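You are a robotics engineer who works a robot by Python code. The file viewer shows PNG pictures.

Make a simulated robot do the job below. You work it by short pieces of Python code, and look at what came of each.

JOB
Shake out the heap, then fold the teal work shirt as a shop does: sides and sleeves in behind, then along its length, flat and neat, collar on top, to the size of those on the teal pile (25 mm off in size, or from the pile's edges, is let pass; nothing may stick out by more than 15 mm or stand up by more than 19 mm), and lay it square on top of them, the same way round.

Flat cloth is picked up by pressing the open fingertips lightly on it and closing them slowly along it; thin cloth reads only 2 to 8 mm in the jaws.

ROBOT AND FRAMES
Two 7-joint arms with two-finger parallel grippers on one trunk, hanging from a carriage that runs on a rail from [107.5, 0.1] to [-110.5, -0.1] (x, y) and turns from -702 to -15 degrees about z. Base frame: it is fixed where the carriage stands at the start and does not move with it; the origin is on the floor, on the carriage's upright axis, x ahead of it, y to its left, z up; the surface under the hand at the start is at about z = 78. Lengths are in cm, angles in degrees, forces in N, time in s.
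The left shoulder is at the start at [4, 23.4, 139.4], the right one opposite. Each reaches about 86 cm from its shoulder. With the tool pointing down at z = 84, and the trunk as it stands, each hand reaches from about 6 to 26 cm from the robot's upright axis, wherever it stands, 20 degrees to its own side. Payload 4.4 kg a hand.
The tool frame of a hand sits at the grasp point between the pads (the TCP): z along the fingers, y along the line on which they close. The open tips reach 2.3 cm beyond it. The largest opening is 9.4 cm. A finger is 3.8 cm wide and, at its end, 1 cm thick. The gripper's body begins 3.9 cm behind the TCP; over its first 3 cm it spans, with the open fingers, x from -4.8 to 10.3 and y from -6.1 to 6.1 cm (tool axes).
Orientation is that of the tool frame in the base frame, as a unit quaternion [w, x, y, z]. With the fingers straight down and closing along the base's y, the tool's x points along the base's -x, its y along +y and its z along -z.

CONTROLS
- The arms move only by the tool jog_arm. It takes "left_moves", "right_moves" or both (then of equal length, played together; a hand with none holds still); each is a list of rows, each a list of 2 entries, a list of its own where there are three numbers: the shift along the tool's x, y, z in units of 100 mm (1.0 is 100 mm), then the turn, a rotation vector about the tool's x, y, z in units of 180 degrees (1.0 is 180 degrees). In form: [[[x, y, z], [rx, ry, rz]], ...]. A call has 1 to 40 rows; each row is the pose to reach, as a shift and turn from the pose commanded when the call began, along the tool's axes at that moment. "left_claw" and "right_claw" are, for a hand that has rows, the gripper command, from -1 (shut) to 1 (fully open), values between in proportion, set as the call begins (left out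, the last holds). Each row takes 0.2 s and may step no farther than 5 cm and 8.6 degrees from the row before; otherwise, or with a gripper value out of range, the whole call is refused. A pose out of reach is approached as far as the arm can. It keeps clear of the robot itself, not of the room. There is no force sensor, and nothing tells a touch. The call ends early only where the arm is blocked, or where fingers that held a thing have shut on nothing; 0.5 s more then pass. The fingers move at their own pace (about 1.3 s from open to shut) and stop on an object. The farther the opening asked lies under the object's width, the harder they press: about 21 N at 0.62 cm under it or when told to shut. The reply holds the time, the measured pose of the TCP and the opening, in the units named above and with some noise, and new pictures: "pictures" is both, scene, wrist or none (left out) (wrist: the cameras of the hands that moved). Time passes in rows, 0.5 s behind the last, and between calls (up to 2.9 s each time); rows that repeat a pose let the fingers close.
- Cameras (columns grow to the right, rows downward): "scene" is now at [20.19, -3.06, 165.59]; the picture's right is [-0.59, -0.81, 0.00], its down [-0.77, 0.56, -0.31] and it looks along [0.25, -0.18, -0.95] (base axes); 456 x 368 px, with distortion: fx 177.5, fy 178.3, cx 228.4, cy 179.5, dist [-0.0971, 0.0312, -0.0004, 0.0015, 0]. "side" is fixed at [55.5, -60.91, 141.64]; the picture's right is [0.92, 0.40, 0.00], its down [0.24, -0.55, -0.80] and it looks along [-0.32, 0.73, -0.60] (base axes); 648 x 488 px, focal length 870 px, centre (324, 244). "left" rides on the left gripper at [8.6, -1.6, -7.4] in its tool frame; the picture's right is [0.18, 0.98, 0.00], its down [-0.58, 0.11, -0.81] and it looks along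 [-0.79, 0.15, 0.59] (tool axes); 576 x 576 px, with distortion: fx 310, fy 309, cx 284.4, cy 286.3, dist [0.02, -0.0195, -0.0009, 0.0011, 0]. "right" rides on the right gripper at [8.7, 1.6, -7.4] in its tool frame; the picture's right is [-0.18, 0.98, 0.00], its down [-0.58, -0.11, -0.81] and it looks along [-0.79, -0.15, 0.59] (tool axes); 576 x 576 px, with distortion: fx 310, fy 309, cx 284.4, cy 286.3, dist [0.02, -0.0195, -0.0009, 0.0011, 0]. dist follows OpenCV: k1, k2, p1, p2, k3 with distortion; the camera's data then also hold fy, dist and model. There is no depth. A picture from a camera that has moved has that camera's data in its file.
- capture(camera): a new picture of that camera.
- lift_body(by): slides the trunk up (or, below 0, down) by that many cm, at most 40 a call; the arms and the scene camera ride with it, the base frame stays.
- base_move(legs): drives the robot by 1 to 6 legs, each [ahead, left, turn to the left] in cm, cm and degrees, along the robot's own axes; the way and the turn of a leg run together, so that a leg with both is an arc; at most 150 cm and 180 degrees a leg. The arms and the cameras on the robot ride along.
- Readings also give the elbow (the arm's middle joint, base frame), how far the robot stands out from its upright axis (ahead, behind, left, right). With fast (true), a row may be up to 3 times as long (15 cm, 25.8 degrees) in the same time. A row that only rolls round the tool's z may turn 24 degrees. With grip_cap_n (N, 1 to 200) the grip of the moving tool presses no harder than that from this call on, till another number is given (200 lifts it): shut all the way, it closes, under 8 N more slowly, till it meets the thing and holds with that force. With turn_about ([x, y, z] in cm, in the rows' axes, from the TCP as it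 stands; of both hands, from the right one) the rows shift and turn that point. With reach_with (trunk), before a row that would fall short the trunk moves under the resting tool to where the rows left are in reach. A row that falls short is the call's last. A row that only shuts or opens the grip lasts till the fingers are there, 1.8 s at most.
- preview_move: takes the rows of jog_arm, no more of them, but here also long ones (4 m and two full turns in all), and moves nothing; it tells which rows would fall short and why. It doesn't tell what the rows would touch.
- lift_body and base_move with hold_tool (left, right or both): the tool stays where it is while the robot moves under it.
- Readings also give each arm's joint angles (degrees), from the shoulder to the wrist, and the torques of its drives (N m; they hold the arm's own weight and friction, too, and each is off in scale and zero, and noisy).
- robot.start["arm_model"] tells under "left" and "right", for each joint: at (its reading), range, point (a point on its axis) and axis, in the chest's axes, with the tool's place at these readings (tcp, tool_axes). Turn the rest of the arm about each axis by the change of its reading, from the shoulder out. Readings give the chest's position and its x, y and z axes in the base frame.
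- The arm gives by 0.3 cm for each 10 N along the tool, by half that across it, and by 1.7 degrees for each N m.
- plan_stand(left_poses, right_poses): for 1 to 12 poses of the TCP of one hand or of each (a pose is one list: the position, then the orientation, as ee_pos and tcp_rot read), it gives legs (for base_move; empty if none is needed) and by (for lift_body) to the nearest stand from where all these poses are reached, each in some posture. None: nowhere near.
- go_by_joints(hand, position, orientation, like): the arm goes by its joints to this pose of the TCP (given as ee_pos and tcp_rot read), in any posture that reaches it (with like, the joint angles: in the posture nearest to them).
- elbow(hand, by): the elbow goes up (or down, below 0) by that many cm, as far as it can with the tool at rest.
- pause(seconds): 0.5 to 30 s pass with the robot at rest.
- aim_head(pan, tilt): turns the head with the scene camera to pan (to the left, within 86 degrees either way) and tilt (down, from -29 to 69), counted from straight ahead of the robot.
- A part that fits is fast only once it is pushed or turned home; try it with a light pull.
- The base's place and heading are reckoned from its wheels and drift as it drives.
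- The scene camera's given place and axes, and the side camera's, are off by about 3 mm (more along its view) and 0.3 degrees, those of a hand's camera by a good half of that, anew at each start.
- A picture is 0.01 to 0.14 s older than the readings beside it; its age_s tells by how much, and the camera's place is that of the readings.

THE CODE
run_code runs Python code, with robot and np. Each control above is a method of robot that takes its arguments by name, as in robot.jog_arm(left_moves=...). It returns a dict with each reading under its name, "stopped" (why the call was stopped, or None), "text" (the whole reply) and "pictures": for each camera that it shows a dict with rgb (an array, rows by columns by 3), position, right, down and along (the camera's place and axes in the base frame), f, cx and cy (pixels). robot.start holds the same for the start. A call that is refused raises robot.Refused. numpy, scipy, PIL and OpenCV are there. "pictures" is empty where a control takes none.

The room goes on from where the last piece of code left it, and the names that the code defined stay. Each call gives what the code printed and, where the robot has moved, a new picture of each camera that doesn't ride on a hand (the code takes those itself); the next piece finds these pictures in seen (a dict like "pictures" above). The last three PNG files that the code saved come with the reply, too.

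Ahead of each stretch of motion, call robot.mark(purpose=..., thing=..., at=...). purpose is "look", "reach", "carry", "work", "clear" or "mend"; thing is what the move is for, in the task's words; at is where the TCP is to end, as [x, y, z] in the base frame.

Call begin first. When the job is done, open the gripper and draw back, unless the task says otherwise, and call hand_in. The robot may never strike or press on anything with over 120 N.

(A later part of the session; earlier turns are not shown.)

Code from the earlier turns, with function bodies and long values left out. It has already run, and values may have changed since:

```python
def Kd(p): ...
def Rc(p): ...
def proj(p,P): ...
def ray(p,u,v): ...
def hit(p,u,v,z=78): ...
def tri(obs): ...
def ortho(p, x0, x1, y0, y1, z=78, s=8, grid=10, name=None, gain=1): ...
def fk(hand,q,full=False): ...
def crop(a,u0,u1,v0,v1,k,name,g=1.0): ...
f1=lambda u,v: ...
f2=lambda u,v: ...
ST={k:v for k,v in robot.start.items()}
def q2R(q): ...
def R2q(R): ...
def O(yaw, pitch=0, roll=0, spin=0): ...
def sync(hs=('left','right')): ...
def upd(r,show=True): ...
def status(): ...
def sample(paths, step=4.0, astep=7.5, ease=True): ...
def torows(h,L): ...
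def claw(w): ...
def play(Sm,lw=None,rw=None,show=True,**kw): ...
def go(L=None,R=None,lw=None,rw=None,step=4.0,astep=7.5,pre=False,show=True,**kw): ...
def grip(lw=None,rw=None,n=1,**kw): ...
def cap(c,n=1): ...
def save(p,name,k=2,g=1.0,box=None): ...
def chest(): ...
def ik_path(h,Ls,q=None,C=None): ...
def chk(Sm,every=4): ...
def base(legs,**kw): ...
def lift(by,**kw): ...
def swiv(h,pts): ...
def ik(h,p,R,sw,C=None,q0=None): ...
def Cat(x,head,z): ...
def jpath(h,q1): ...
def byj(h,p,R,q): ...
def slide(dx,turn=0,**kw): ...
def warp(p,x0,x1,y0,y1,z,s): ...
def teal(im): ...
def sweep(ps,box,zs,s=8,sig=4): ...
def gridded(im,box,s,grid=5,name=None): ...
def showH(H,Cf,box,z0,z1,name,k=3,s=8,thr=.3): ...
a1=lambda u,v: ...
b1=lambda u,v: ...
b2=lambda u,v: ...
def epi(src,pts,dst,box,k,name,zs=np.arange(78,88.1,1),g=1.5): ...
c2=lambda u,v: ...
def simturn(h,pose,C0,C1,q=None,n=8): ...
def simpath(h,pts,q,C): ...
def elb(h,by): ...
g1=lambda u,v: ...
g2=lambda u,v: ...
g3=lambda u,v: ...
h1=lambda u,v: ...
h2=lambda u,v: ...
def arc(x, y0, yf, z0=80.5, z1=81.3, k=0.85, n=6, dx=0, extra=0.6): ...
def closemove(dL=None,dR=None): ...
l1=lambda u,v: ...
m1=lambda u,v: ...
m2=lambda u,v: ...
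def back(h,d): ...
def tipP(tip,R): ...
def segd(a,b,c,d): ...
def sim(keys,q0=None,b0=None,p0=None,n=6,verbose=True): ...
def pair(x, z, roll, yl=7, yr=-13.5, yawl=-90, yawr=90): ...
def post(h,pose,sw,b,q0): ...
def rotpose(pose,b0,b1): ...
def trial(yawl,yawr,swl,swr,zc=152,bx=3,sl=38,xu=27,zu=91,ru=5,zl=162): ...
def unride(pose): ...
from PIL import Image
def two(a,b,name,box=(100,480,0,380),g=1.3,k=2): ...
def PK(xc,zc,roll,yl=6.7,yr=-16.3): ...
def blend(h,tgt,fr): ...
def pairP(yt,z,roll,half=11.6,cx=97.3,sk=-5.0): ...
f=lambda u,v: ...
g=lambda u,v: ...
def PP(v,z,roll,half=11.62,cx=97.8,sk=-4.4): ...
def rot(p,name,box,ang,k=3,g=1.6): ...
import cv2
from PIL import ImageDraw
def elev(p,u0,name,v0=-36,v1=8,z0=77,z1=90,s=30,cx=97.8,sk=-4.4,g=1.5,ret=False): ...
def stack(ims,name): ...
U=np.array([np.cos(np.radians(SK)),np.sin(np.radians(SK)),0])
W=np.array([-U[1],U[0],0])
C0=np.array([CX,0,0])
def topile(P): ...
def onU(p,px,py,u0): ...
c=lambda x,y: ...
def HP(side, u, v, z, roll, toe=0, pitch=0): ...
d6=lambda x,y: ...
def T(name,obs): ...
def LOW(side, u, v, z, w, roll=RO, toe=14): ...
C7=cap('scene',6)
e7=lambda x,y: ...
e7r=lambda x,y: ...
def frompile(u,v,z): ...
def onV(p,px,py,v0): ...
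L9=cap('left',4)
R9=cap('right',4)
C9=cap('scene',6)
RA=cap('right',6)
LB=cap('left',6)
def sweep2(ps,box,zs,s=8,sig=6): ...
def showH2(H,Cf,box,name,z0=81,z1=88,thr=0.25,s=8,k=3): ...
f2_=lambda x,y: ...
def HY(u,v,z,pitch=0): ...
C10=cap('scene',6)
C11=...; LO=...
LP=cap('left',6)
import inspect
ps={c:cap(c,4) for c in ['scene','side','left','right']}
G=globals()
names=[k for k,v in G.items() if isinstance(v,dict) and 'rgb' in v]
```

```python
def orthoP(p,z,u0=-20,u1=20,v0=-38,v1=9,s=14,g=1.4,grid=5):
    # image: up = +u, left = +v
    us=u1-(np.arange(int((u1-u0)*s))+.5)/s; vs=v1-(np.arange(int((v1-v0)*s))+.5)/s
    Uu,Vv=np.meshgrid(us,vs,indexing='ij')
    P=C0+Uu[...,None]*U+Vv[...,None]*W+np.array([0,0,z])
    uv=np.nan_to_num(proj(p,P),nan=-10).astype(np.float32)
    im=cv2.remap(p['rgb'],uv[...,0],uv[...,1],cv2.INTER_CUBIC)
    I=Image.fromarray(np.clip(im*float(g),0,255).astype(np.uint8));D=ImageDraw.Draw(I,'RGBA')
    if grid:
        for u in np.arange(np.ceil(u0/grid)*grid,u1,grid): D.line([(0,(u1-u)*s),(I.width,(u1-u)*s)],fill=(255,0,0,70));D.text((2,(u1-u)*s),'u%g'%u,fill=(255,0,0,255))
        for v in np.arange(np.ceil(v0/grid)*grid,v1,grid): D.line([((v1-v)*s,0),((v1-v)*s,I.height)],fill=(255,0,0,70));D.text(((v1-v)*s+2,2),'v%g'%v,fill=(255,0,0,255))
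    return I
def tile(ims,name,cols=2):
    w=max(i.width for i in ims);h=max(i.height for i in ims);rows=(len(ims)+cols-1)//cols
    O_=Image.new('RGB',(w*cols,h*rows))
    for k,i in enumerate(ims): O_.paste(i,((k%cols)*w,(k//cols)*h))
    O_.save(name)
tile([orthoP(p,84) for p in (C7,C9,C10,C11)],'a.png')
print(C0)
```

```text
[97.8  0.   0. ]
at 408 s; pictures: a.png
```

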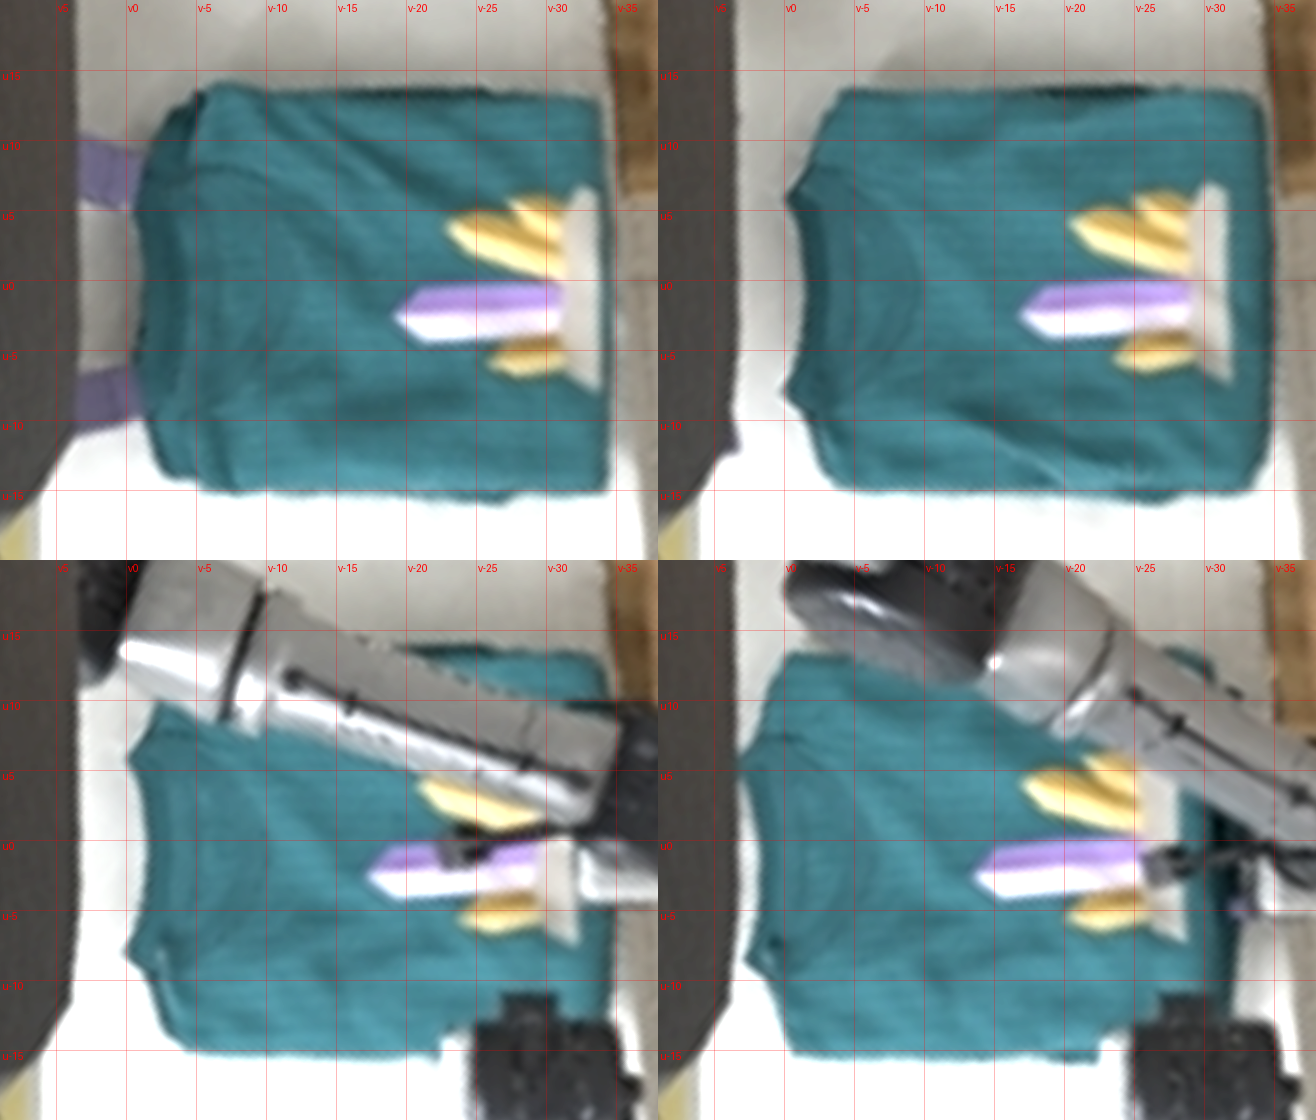

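```python
Lp=[tipP(frompile(6.5,-19,94),O(240,15,5)),tipP(frompile(6,-8,92),O(200,25,20)),HP('left',7.2,2.5,88.5,25,10,3)]
Rp=[HP('right',-13,-15,94,8,3,1),HP('right',-10,-4,91.5,18,8,2),HP('right',-8.2,2.5,88.5,25,10,3)]
Sm=sample({'left':Lp,'right':Rp},4.0,7.5)
for h in Sm:
    o=ik_path(h,Sm[h]);print(h,len(o),'err',max(x[2] for x in o).round(2),'xmax',max(x[1][0] for x in o).round(1),'ymax',max(x[1][1] for x in o).round(1),o[-1][0].round(0),o[-1][1].round(1))
print(robot.preview_move(left_moves=torows('left',Sm['left']),right_moves=torows('right',Sm['right']))['text'][:600])
T('Lneck',[(L9,285,172.5),(R9,282.5,292.5)]);T('Rneck',[(R9,280,157.5),(L9,284,294)])
```

```text
left 18 err 0.02 xmax 131.9 ymax 15.0 [-43.  29. -52.  99. -54. -42.  -9.] [131.9  15.  126.8]
right 18 err 0.05 xmax 61.2 ymax -4.1 [   6.   14. -123.   91.  -27.  -85.   28.] [ 61.2  -4.1 116. ]
every row is in reach
Lneck [ 7.5 -1.3 85.6] [0.43 0.43]
Rneck [-8.4 -1.5 85.3] [0.25 0.25]
at 408 s; pictures: scene, side
```

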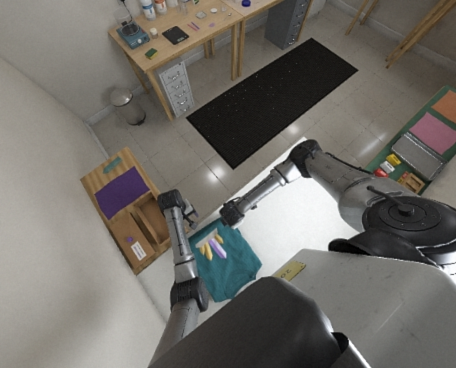

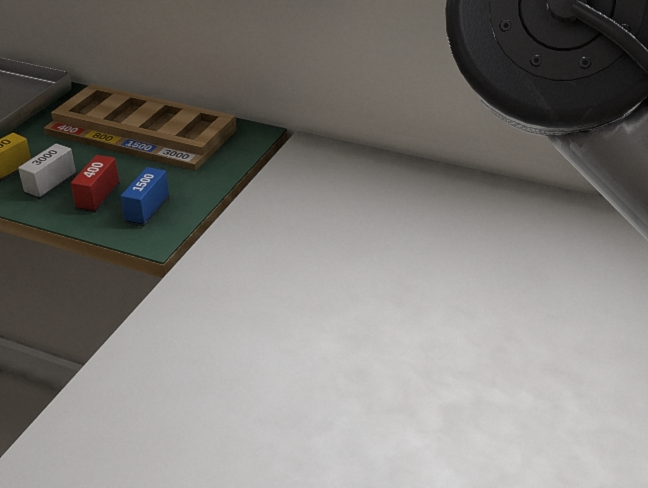

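```python
for bx in (90.78,86.5):
    print('base',bx)
    b=[bx,-94,153]
    keys=[dict(n='a',L=Lp[0],R=Rp[0],b=b),dict(n='b',L=Lp[1],R=Rp[1]),dict(n='hov',L=Lp[2],R=Rp[2]),
      dict(n='pinch',L=HP('left',7.3,1.5,83.2,20,10,3),R=HP('right',-8.3,1.5,83.2,20,10,3)),
      dict(n='pull',L=HP('left',7.3,5,84.5,50,10,3),R=HP('right',-8.3,5,84.5,50,10,3)),
      dict(n='rel',L=HP('left',7.3,8,86,61,10,3),R=HP('right',-8.3,8,86,61,10,3))]
    sim(keys)
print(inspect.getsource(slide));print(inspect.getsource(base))
im=[Image.fromarray(np.clip(p['rgb'][b[2]:b[3],b[0]:b[1]]*1.6,0,255).astype(np.uint8)).resize((600,600),Image.BICUBIC) for p,b in ((L9,(230,330,110,210)),(R9,(230,330,230,330)),(R9,(240,340,100,200)),(L9,(230,330,230,330)))]
tile(im,'a.png')
```

```text
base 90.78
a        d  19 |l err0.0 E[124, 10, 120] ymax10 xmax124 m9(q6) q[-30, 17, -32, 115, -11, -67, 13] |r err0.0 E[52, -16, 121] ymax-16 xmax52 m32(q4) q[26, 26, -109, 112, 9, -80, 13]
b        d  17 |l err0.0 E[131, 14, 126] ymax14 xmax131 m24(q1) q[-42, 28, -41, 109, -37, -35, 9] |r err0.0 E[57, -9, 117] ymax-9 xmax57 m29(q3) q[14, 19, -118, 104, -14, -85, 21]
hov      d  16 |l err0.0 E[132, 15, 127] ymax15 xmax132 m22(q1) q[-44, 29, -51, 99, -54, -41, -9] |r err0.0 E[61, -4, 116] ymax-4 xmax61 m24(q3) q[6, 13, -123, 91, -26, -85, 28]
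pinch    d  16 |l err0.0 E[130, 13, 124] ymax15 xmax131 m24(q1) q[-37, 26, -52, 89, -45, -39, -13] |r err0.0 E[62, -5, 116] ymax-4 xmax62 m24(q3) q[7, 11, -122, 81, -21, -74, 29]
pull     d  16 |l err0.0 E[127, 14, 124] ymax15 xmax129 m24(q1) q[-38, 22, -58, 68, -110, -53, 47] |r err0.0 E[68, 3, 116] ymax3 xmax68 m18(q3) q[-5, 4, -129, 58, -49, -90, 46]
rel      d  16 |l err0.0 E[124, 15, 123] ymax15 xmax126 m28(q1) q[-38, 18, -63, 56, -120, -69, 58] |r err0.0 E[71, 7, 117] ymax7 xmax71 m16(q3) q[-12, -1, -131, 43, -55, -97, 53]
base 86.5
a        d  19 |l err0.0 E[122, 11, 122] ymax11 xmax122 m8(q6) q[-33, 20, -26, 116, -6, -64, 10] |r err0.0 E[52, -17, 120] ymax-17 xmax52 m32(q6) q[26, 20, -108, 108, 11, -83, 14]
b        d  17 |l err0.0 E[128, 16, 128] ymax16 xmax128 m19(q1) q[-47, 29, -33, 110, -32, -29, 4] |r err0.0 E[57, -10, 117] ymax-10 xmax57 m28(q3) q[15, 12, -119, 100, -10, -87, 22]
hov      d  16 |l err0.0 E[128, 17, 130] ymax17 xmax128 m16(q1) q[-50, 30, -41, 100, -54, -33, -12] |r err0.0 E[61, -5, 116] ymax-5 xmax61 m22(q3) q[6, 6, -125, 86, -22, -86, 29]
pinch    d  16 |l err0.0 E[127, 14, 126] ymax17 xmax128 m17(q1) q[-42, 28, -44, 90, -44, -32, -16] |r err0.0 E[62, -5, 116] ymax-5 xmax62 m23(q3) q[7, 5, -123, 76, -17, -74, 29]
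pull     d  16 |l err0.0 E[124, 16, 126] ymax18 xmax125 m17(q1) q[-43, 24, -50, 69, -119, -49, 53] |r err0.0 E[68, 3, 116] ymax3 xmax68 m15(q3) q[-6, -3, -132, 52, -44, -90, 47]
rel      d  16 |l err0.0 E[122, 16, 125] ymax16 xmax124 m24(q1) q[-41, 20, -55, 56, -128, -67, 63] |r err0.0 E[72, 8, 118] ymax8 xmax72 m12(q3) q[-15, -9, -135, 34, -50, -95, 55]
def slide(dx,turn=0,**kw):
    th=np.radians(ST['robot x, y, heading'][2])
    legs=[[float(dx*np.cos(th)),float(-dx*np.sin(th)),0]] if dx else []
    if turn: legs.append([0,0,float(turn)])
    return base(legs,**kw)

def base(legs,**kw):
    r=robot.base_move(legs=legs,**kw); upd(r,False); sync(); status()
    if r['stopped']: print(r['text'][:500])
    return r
at 408 s; pictures: a.png
```

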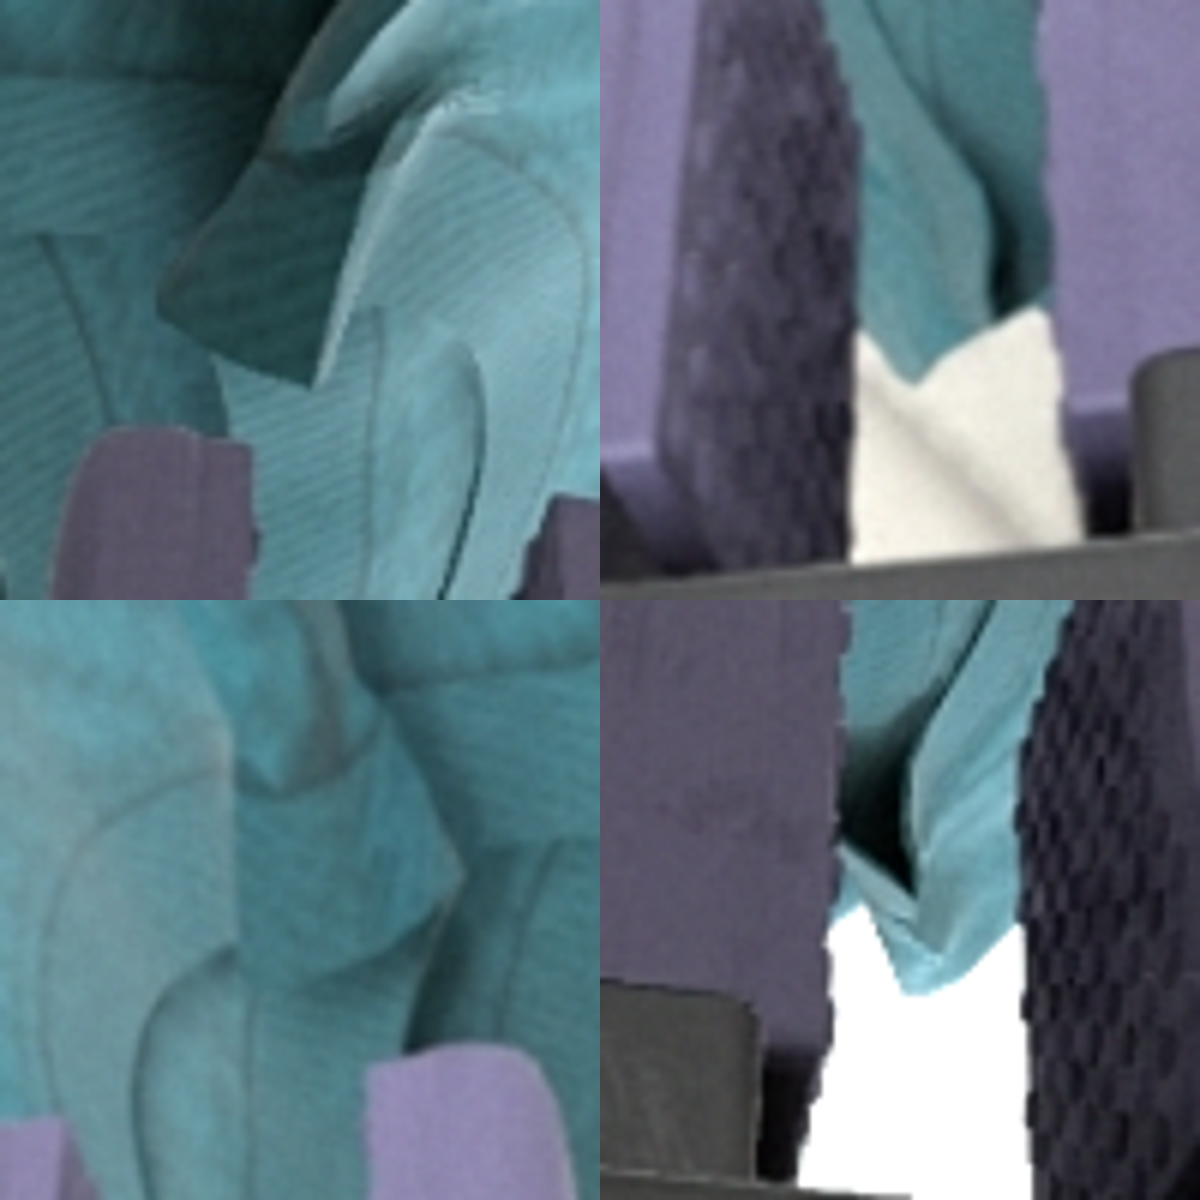

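```python
robot.mark(purpose='reach',thing='teal work shirt (collar points)',at=[float(x) for x in Lp[2][0]])
slide(-4.5)
Sm=sample({'left':Lp,'right':Rp},4.0,7.5)
for h in Sm:
    o=ik_path(h,Sm[h]);print(h,len(o),'err',max(x[2] for x in o).round(2),[round(x[1][0]) for x in o])
n=len(Sm['left']);k=int(n*0.6)
play({h:Sm[h][:k] for h in Sm},lw=4.8,rw=4.8)
print(ST['left_elbow'] if 'left_elbow' in ST else [k_ for k_ in ST if 'elbow' in k_])
Srest={h:Sm[h][k:] for h in Sm}
o=ik_path('left',Srest['left']);print([round(x[1][0],1) for x in o])
if max(x[1][0] for x in o)<129.5:
    play(Srest)
    LQ=cap('left',4);RQ=cap('right',4);two(LQ,RQ,'a.png',(120,460,20,380),1.4,2.2)
```

```text
t 409.1 stopped None base [86.59, 0.09, -93.8] chest z 152.97 out [50.0, 9.0, 30.0, 46.0]
  left [91.29, -38.65, 99.14] cmd [ 91.3 -38.6  99.1] z [ 0.03  0.34 -0.94] x [0.08 0.94 0.34] w 6.99 elb [103.6, -14.2, 116.9] q [9.6, -7.2, -17.9, 79.6, 2.6, -110.0, 19.3]
  right [76.25, -25.62, 97.3] cmd [ 76.2 -25.6  97.3] z [-0.01 -0.   -1.  ] x [-1.    0.07  0.01] w 4.45 elb [46.2, -21.7, 125.5] q [37.7, 29.0, -100.5, 105.0, 33.6, -73.4, 0.3]
left 18 err 0.03 [105, 108, 111, 114, 117, 120, 122, 124, 125, 127, 127, 128, 128, 128, 128, 128, 128, 128]
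right 18 err 0.05 [47, 47, 48, 49, 50, 51, 52, 53, 54, 55, 56, 57, 58, 59, 60, 60, 61, 61]
t 412.3 stopped None base [86.57, 0.09, -93.8] chest z 152.93 out [27.0, 25.0, 47.0, 37.0]
  left [103.5, -11.7, 94.95] cmd [103.5 -11.6  94.9] z [-0.16 -0.4  -0.9 ] x [ 0.74  0.55 -0.38] w 4.79 elb [126.6, 14.29, 125.8] q [-42.1, 26.9, -31.6, 114.1, -19.4, -43.1, 4.4]
  right [86.17, -6.6, 94.9] cmd [86.1 -6.6 94.9] z [ 0.03 -0.24 -0.97] x [-1.   -0.02 -0.03] w 4.75 elb [55.3, -12.6, 117.6] q [19.0, 15.1, -114.7, 104.4, -2.5, -86.1, 19.2]
[126.6, 14.29, 125.8]
[np.float64(127.5), np.float64(128.0), np.float64(128.2), np.float64(128.4), np.float64(128.4), np.float64(128.4), np.float64(128.2), np.float64(128.2)]
t 414.4 stopped None base [86.57, 0.09, -93.8] chest z 152.95 out [27.0, 28.0, 48.0, 33.0]
  left [105.51, 2.88, 90.69] cmd [105.5   2.9  90.6] z [-0.15 -0.4  -0.91] x [ 0.97 -0.25 -0.05] w 4.79 elb [128.1, 17.7, 129.7] q [-50.4, 29.5, -40.0, 100.2, -53.3, -32.8, -13.5]
  right [89.7, 4.09, 90.6] cmd [89.6  4.1 90.6] z [ 0.08 -0.42 -0.91] x [-0.99 -0.1  -0.05] w 4.75 elb [61.3, -4.4, 115.5] q [6.1, 6.4, -124.0, 86.0, -22.4, -86.0, 28.1]
at 414 s; pictures: scene, side, a.png
```

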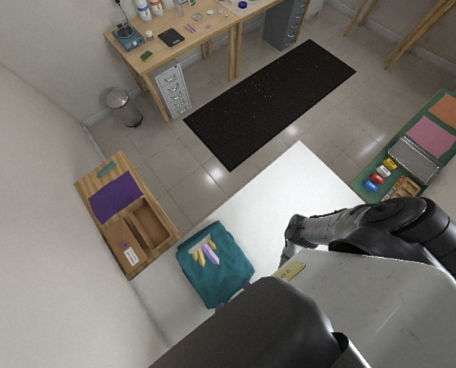

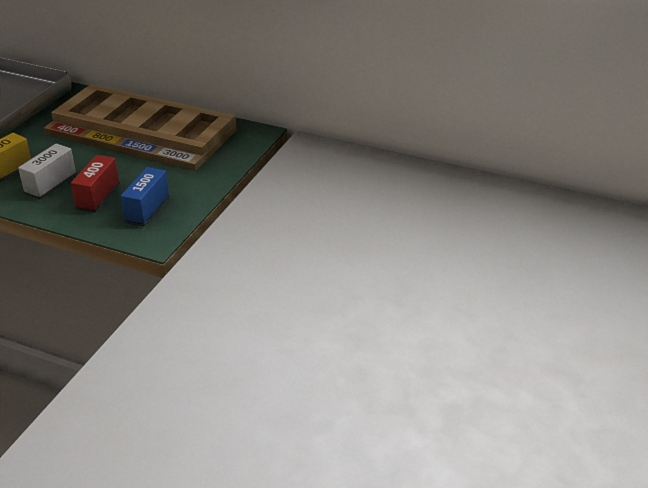

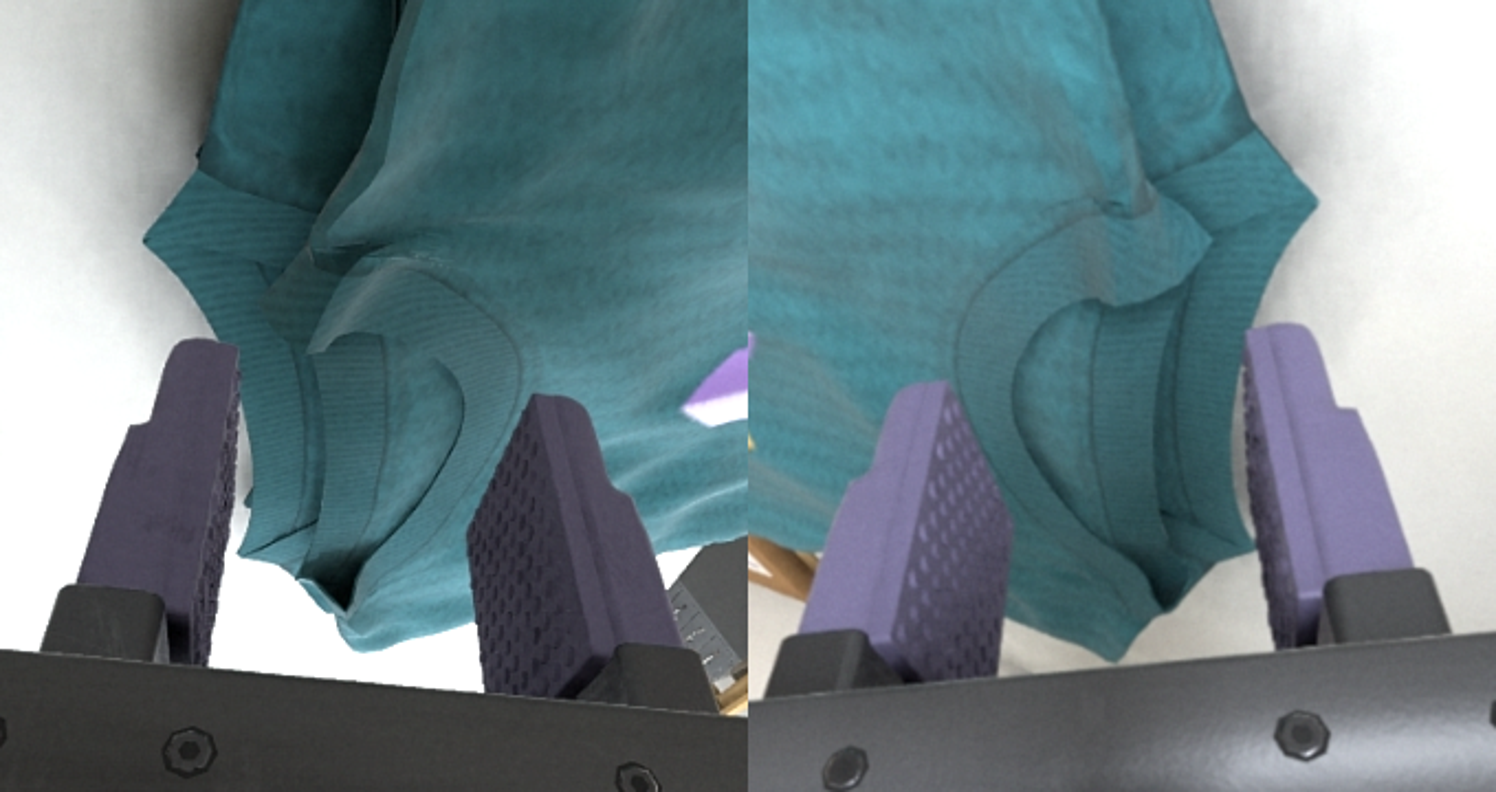

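```python
def l_(x,y): return (LQ,x/2.2+120-.27,y/2.2+20-.27)
def r_(x,y): return (RQ,(x-748)/2.2+120-.27,y/2.2+20-.27)
T('pile L',[l_(144,240),r_(1253,550)]);T('pile R',[l_(240,555),r_(1318,202)])
T('my L tip',[l_(308,352),r_(1172,611)]);T('my L back',[l_(256,300),r_(1200,567)])
T('my R back',[l_(298,580),r_(1211,238)]);T('my R tip',[l_(345,613),r_(1115,305)])
T('front band low',[l_(465,410),r_(1012,400)])
def crop(p,b,S=600,g=1.6): return Image.fromarray(np.clip(p['rgb'][b[2]:b[3],b[0]:b[1]]*float(g),0,255).astype(np.uint8)).resize((S,int(S*(b[3]-b[2])/(b[1]-b[0]))),Image.BICUBIC)
tile([crop(LQ,(215,315,90,190),g=2),crop(RQ,(265,365,235,335)),crop(RQ,(250,350,80,180)),crop(LQ,(215,315,235,335))],'a.png')
CQ=cap('scene',6);orthoP(CQ,84,s=22).save('b.png')
```

```text
pile L [ 6.5  4.6 80.2] [0.07 0.07]
pile R [-8.2  3.9 80.2] [0.18 0.18]
my L tip [ 6.   2.3 84.5] [0.34 0.34]
my L back [ 5.8  2.7 82.3] [0.27 0.27]
my R back [-8.2  2.1 82.3] [0.18 0.18]
my R tip [-7.8  0.8 84.7] [0.09 0.09]
front band low [-0.6 -4.6 82.2] [0.16 0.16]
at 414 s; pictures: a.png, b.png
```

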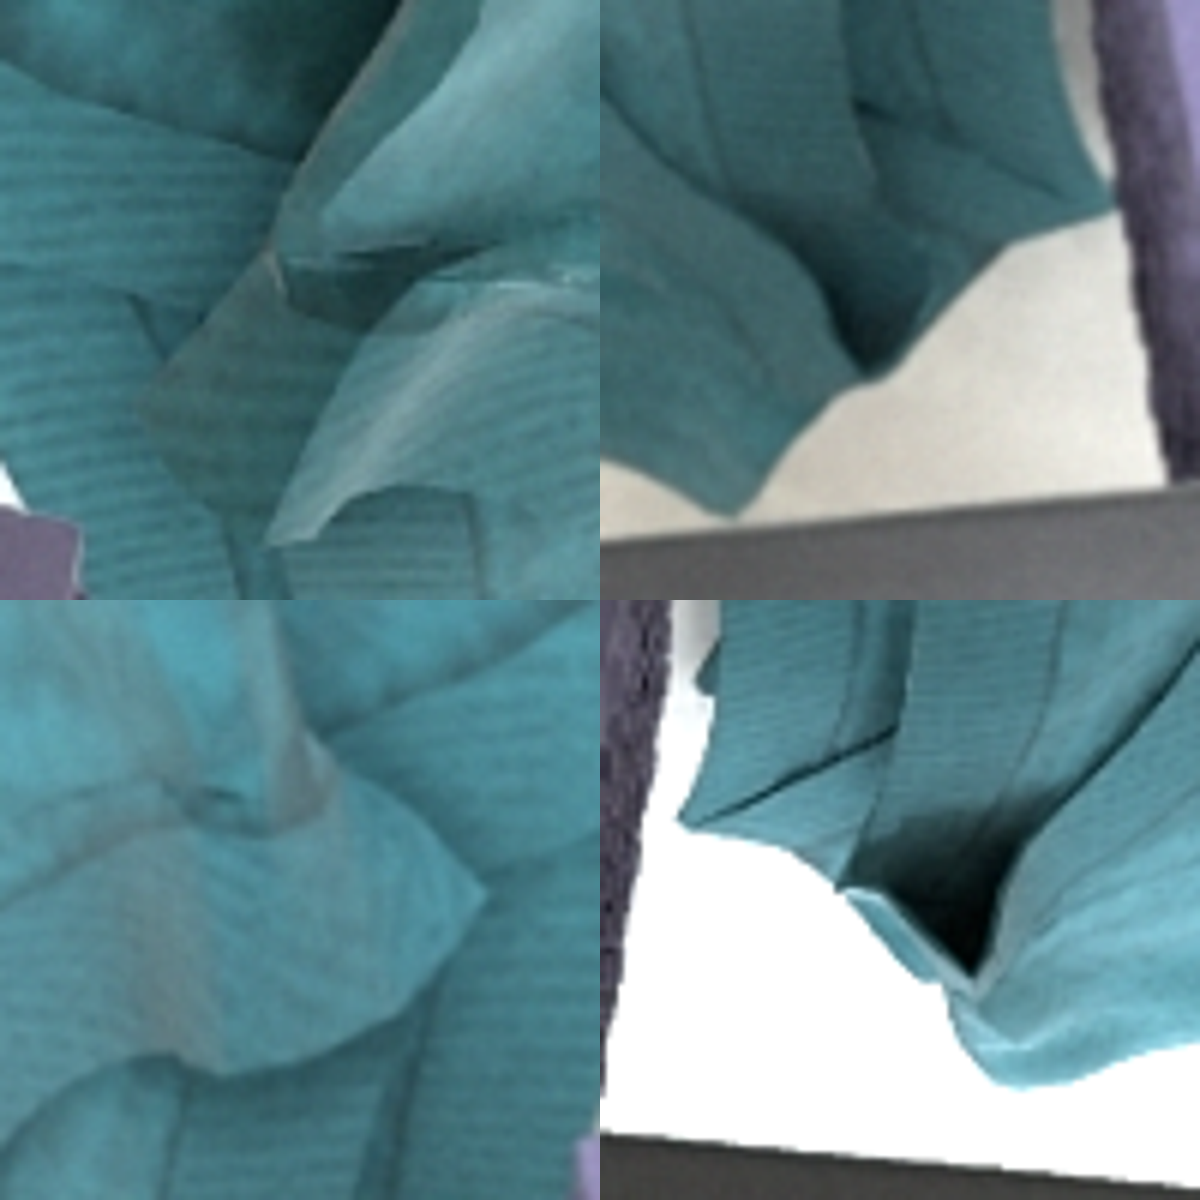

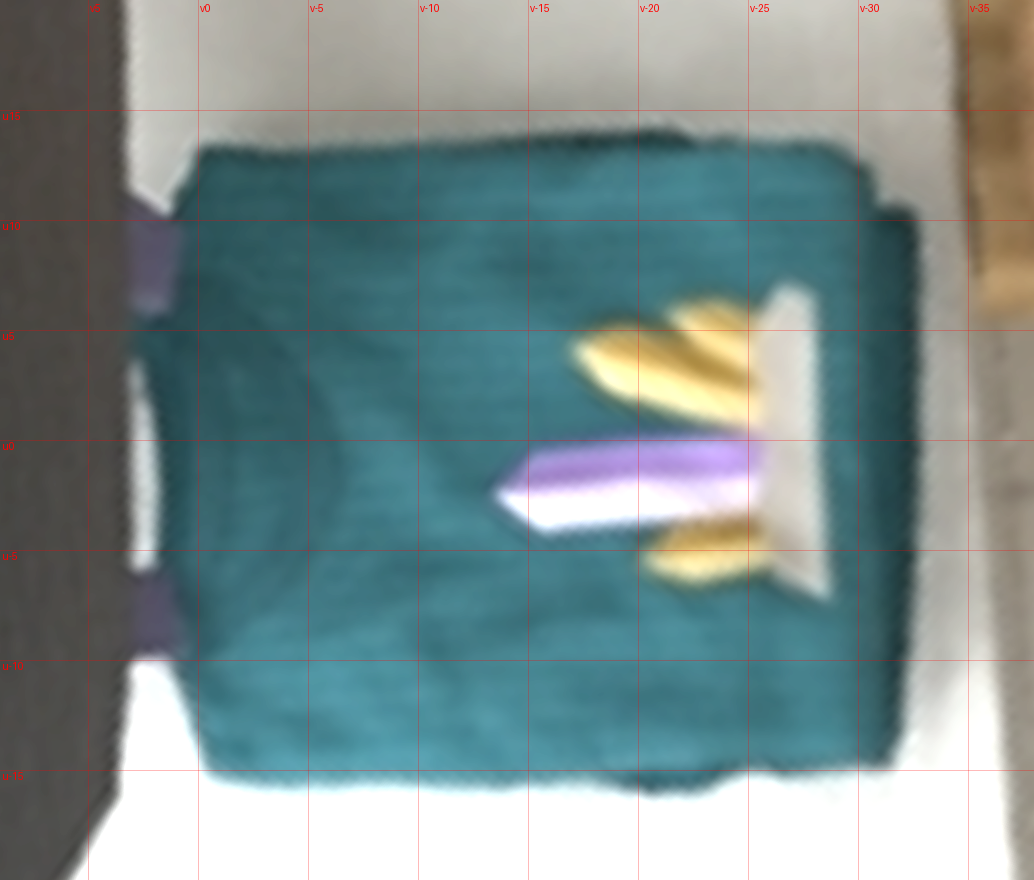

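```python
print(onU(*r_(1118,660),8.5),onU(*l_(357,652),-10))
NL=(6.8,1.3);NR=(-8.5,0.7)
pL=HP('left',NL[0],NL[1],83.15,22,10,3);pR=HP('right',NR[0],NR[1],83.15,22,10,3)
robot.mark(purpose='reach',thing='teal work shirt (collar points)',at=[float(x) for x in pL[0]])
go(L=[HP('left',NL[0],NL[1]+0.5,85.5,23,10,3),pL],R=[HP('right',NR[0],NR[1]+0.5,85.5,23,10,3),pR],step=1.8)
LR=cap('left',3);RR=cap('right',3);two(LR,RR,'a.png',(120,460,20,380),1.4,2.2)
```

```text
[ 8.5  1.  86.2] [-10.    0.5  85.7]
t 415.9 stopped None base [86.57, 0.09, -93.8] chest z 152.96 out [27.0, 26.0, 46.0, 32.0]
  left [105.04, 1.53, 85.4] cmd [105.    1.6  85.3] z [-0.14 -0.35 -0.93] x [ 0.97 -0.25 -0.05] w 4.79 elb [125.9, 15.2, 126.1] q [-42.8, 26.3, -41.8, 89.7, -48.2, -30.0, -15.4]
  right [89.24, 2.16, 85.29] cmd [89.2  2.2 85.3] z [ 0.08 -0.37 -0.92] x [-0.99 -0.09 -0.05] w 4.75 elb [62.2, -5.1, 115.5] q [7.0, 4.9, -123.1, 75.6, -18.9, -75.1, 30.2]
at 416 s; pictures: scene, side, a.png
```

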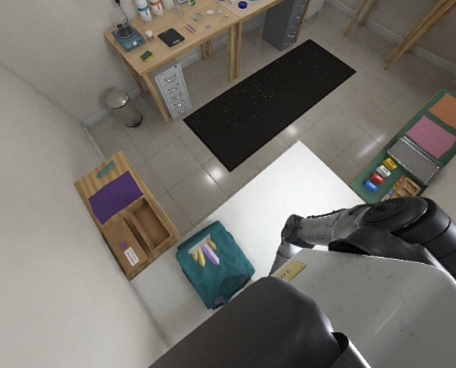

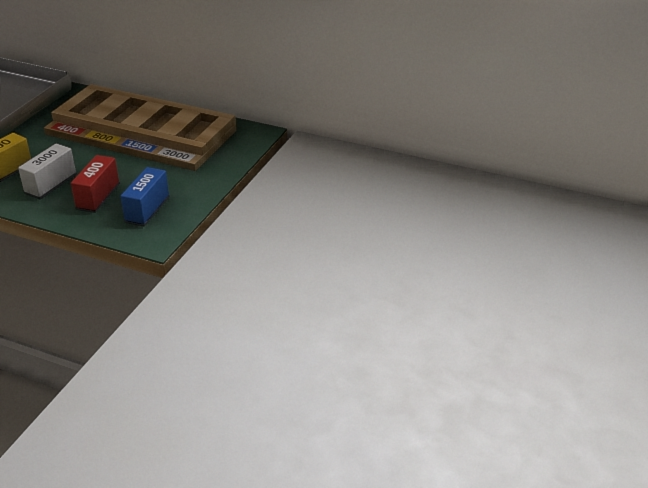

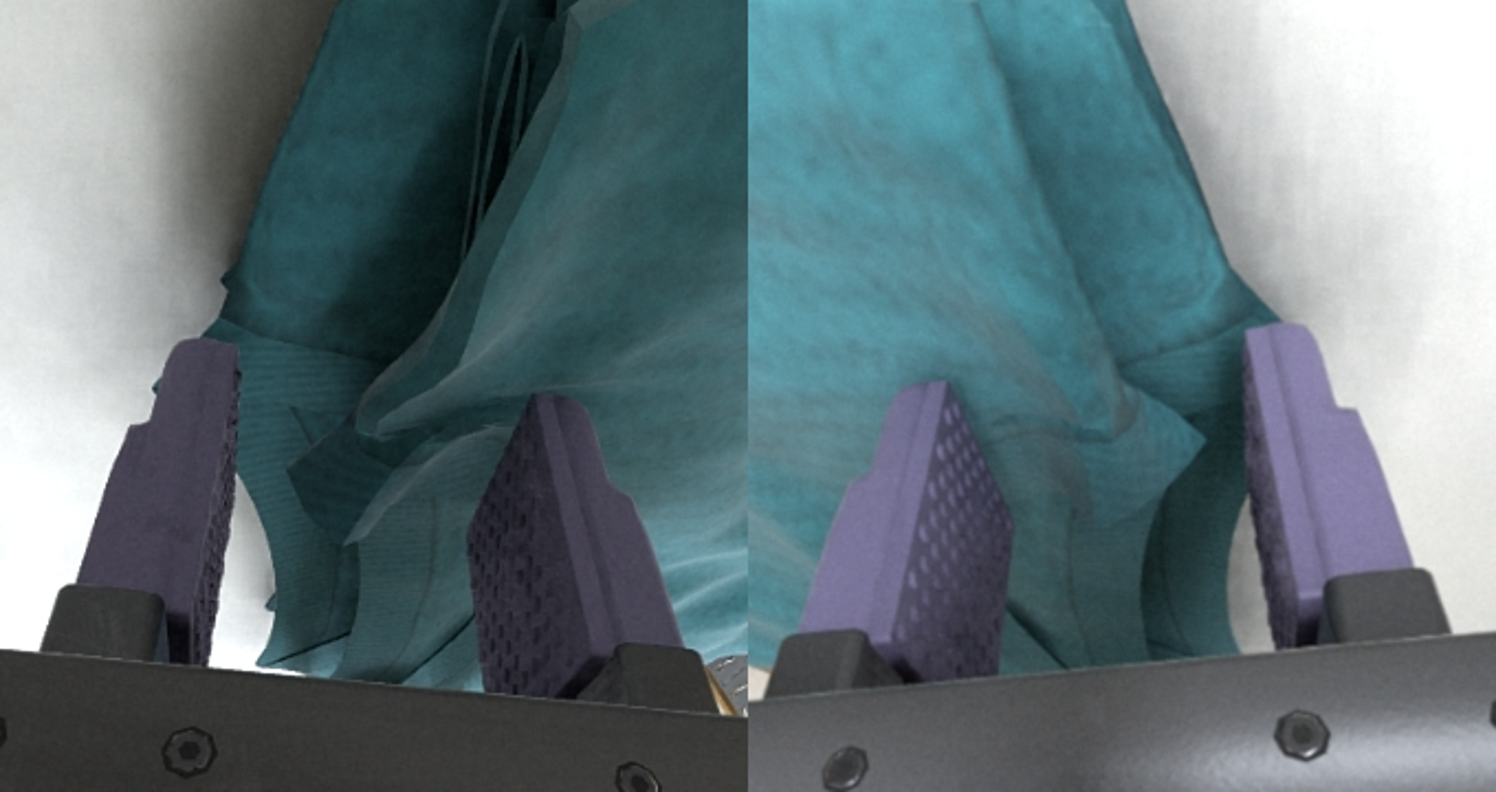

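```python
fr=(.25,.65,1,1)
play({'left':blend('left',HP('left',NL[0],NL[1]-0.6,83.2,24,10,3),fr),'right':blend('right',HP('right',NR[0],NR[1]-0.6,83.2,24,10,3),fr)},lw=0,rw=0)
LS=cap('left',3);RS=cap('right',3);two(LS,RS,'a.png',(120,460,20,380),1.4,2.2)
```

```text
t 417.3 stopped None base [86.57, 0.09, -93.8] chest z 152.96 out [27.0, 26.0, 46.0, 32.0]
  left [105.01, 0.99, 85.44] cmd [105.    1.1  85.3] z [-0.14 -0.38 -0.91] x [ 0.97 -0.25 -0.05] w 0.3 elb [125.5, 15.6, 126.1] q [-43.4, 25.4, -40.3, 89.4, -51.9, -28.7, -13.2]
  right [89.2, 1.61, 85.29] cmd [89.1  1.7 85.3] z [ 0.09 -0.4  -0.91] x [-0.99 -0.1  -0.05] w 0.27 elb [62.2, -5.2, 115.5] q [7.1, 4.9, -123.2, 75.2, -20.5, -75.6, 30.8]
at 417 s; pictures: scene, side, a.png
```

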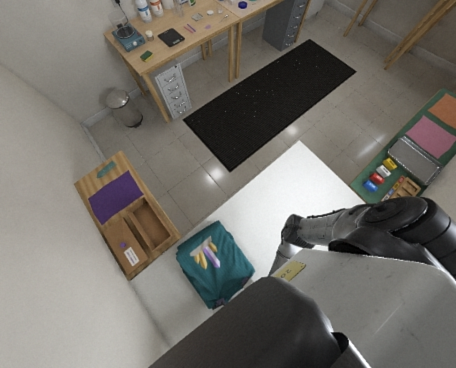

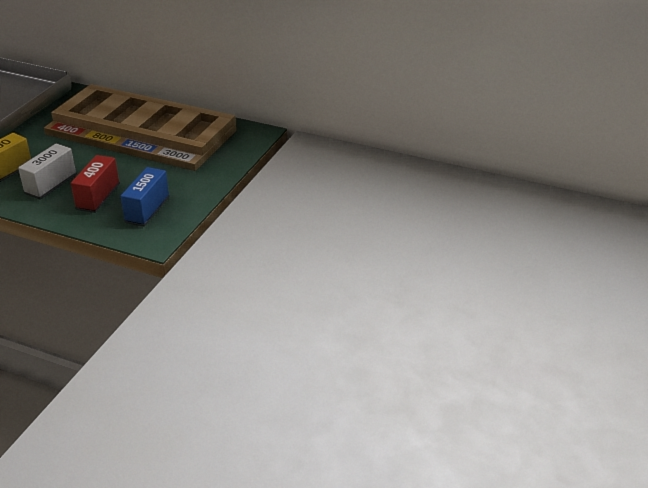

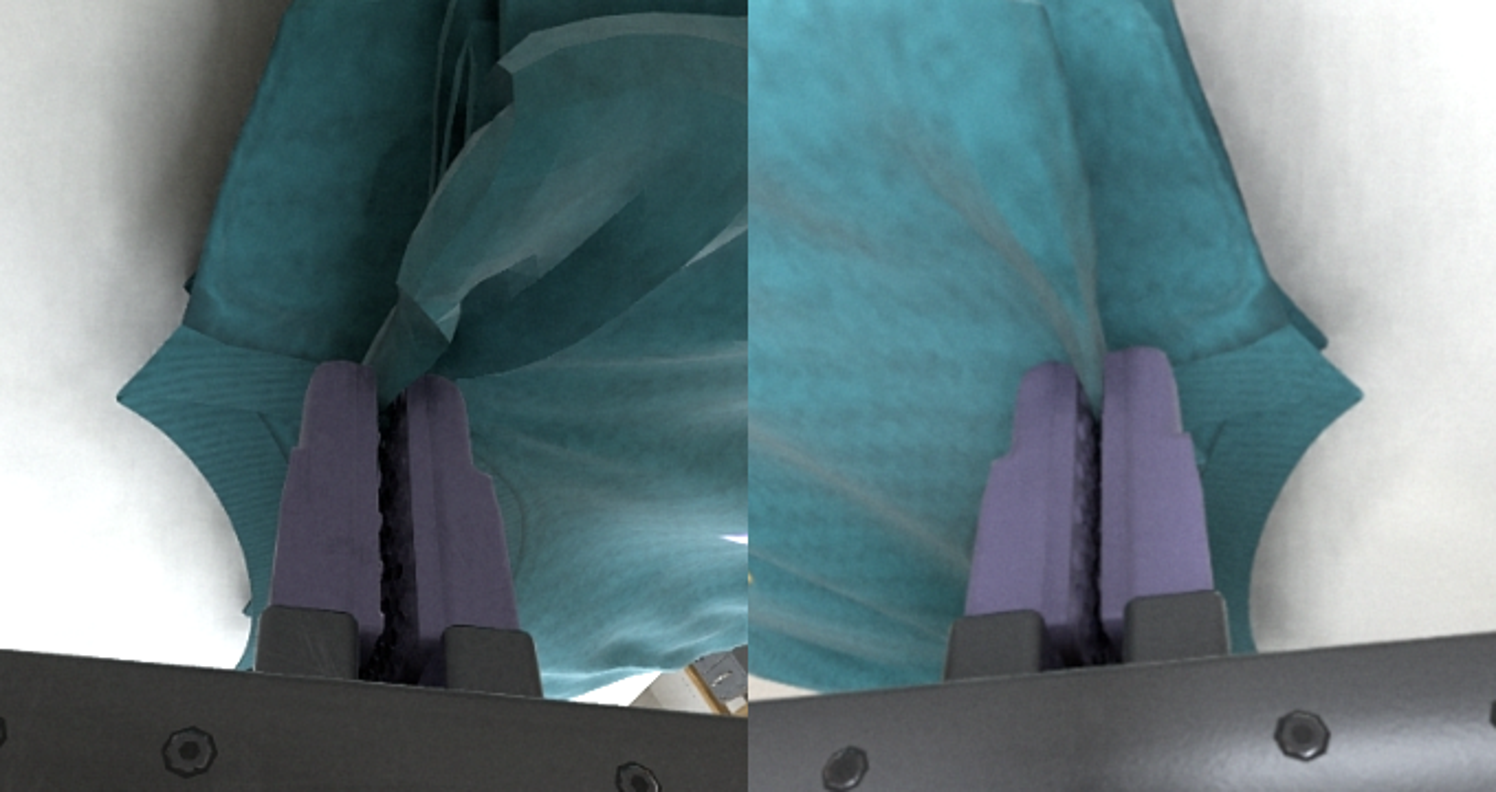

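```python
def kp(dv,z,roll,du=0):
    return HP('left',NL[0]+du,NL[1]+dv,z,roll,10,3),HP('right',NR[0]-du,NR[1]+dv,z,roll,10,3)
K=[kp(-0.3,85.0,38,0.1),kp(1.2,85.6,55,0.3),kp(2.8,84.6,68,0.35)]
Sm=sample({'left':[k[0] for k in K],'right':[k[1] for k in K]},1.0,5.0)
for h in Sm:
    o=ik_path(h,Sm[h]);print(h,len(o),'err',max(x[2] for x in o).round(2),'xmax',max(x[1][0] for x in o).round(1),'ymax',max(x[1][1] for x in o).round(1),o[-1][0].round(0))
t=robot.preview_move(left_moves=torows('left',Sm['left']),right_moves=torows('right',Sm['right']))['text'];print(t[:300])
if t.startswith('every'):
    robot.mark(purpose='work',thing='teal work shirt (draw the top half to length)',at=[float(x) for x in K[-1][0][0]])
    play(Sm)
    LT=cap('left',3);RT=cap('right',3);two(LT,RT,'a.png',(120,460,20,380),1.4,2.2)
    CT=cap('scene',6);tile([orthoP(CQ,84),orthoP(CT,84)],'b.png')
```

```text
left 10 err 0.05 xmax 124.9 ymax 18.5 [ -35.   17.  -55.   48. -131.  -72.   68.]
right 10 err 0.05 xmax 74.0 ymax 8.7 [ -15.  -12. -134.   20.  -53.  -93.   62.]
right hand would fall short: row 10 (row 10: the arm would meet the robot's body; short by 0.3 cm and 1.0 degrees; the last pose is in reach with the trunk moved by -10.0 cm; with reach_with the robot looks for a place from which the rows are in reach)
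at 417 s; pictures: scene, side
```

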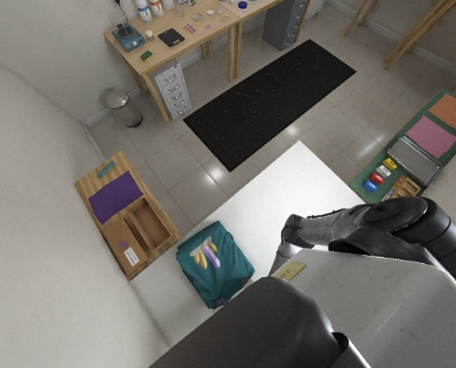

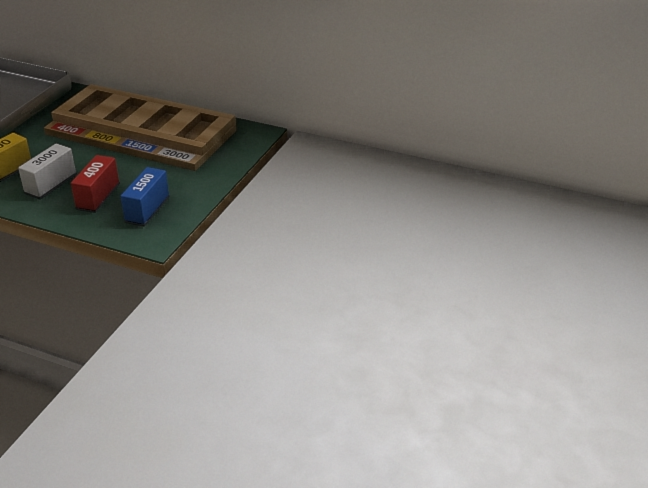

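```python
K=[kp(-0.3,85.0,36,0.1),kp(1.2,85.6,50,0.3),kp(2.8,84.6,60,0.35)]
Sm=sample({'left':[k[0] for k in K],'right':[k[1] for k in K]},1.0,5.0)
K2=[kp(2.8,83.5,60,0.35),kp(6,85.5,58,0.35)]
t=robot.preview_move(left_moves=torows('left',Sm['left']+[k[0] for k in K2]),right_moves=torows('right',Sm['right']+[k[1] for k in K2]))['text'];print(t[:400])
if t.startswith('every'):
    robot.mark(purpose='work',thing='teal work shirt (draw the top half to length)',at=[float(x) for x in K[-1][0][0]])
    play(Sm)
    LT=cap('left',3);RT=cap('right',3);two(LT,RT,'a.png',(120,460,20,380),1.4,2.2)
    CT=cap('scene',6);tile([orthoP(CQ,84),orthoP(CT,84)],'b.png')
```

```text
every row is in reach
t 420.2 stopped None base [86.57, 0.09, -93.8] chest z 153.0 out [27.0, 26.0, 43.0, 30.0]
  left [105.86, 5.43, 85.84] cmd [105.8   5.5  85.7] z [-0.25 -0.83 -0.5 ] x [ 0.97 -0.25 -0.05] w 0.3 elb [122.5, 14.5, 123.8] q [-38.4, 21.5, -53.6, 59.9, -125.5, -60.4, 61.4]
  right [89.06, 6.12, 85.77] cmd [89.   6.1 85.7] z [ 0.11 -0.86 -0.5 ] x [-0.99 -0.1  -0.05] w 0.27 elb [68.5, 6.1, 116.8] q [-11.0, -3.4, -122.8, 41.8, -59.4, -89.9, 50.1]
at 420 s; pictures: scene, side, a.png, b.png
```

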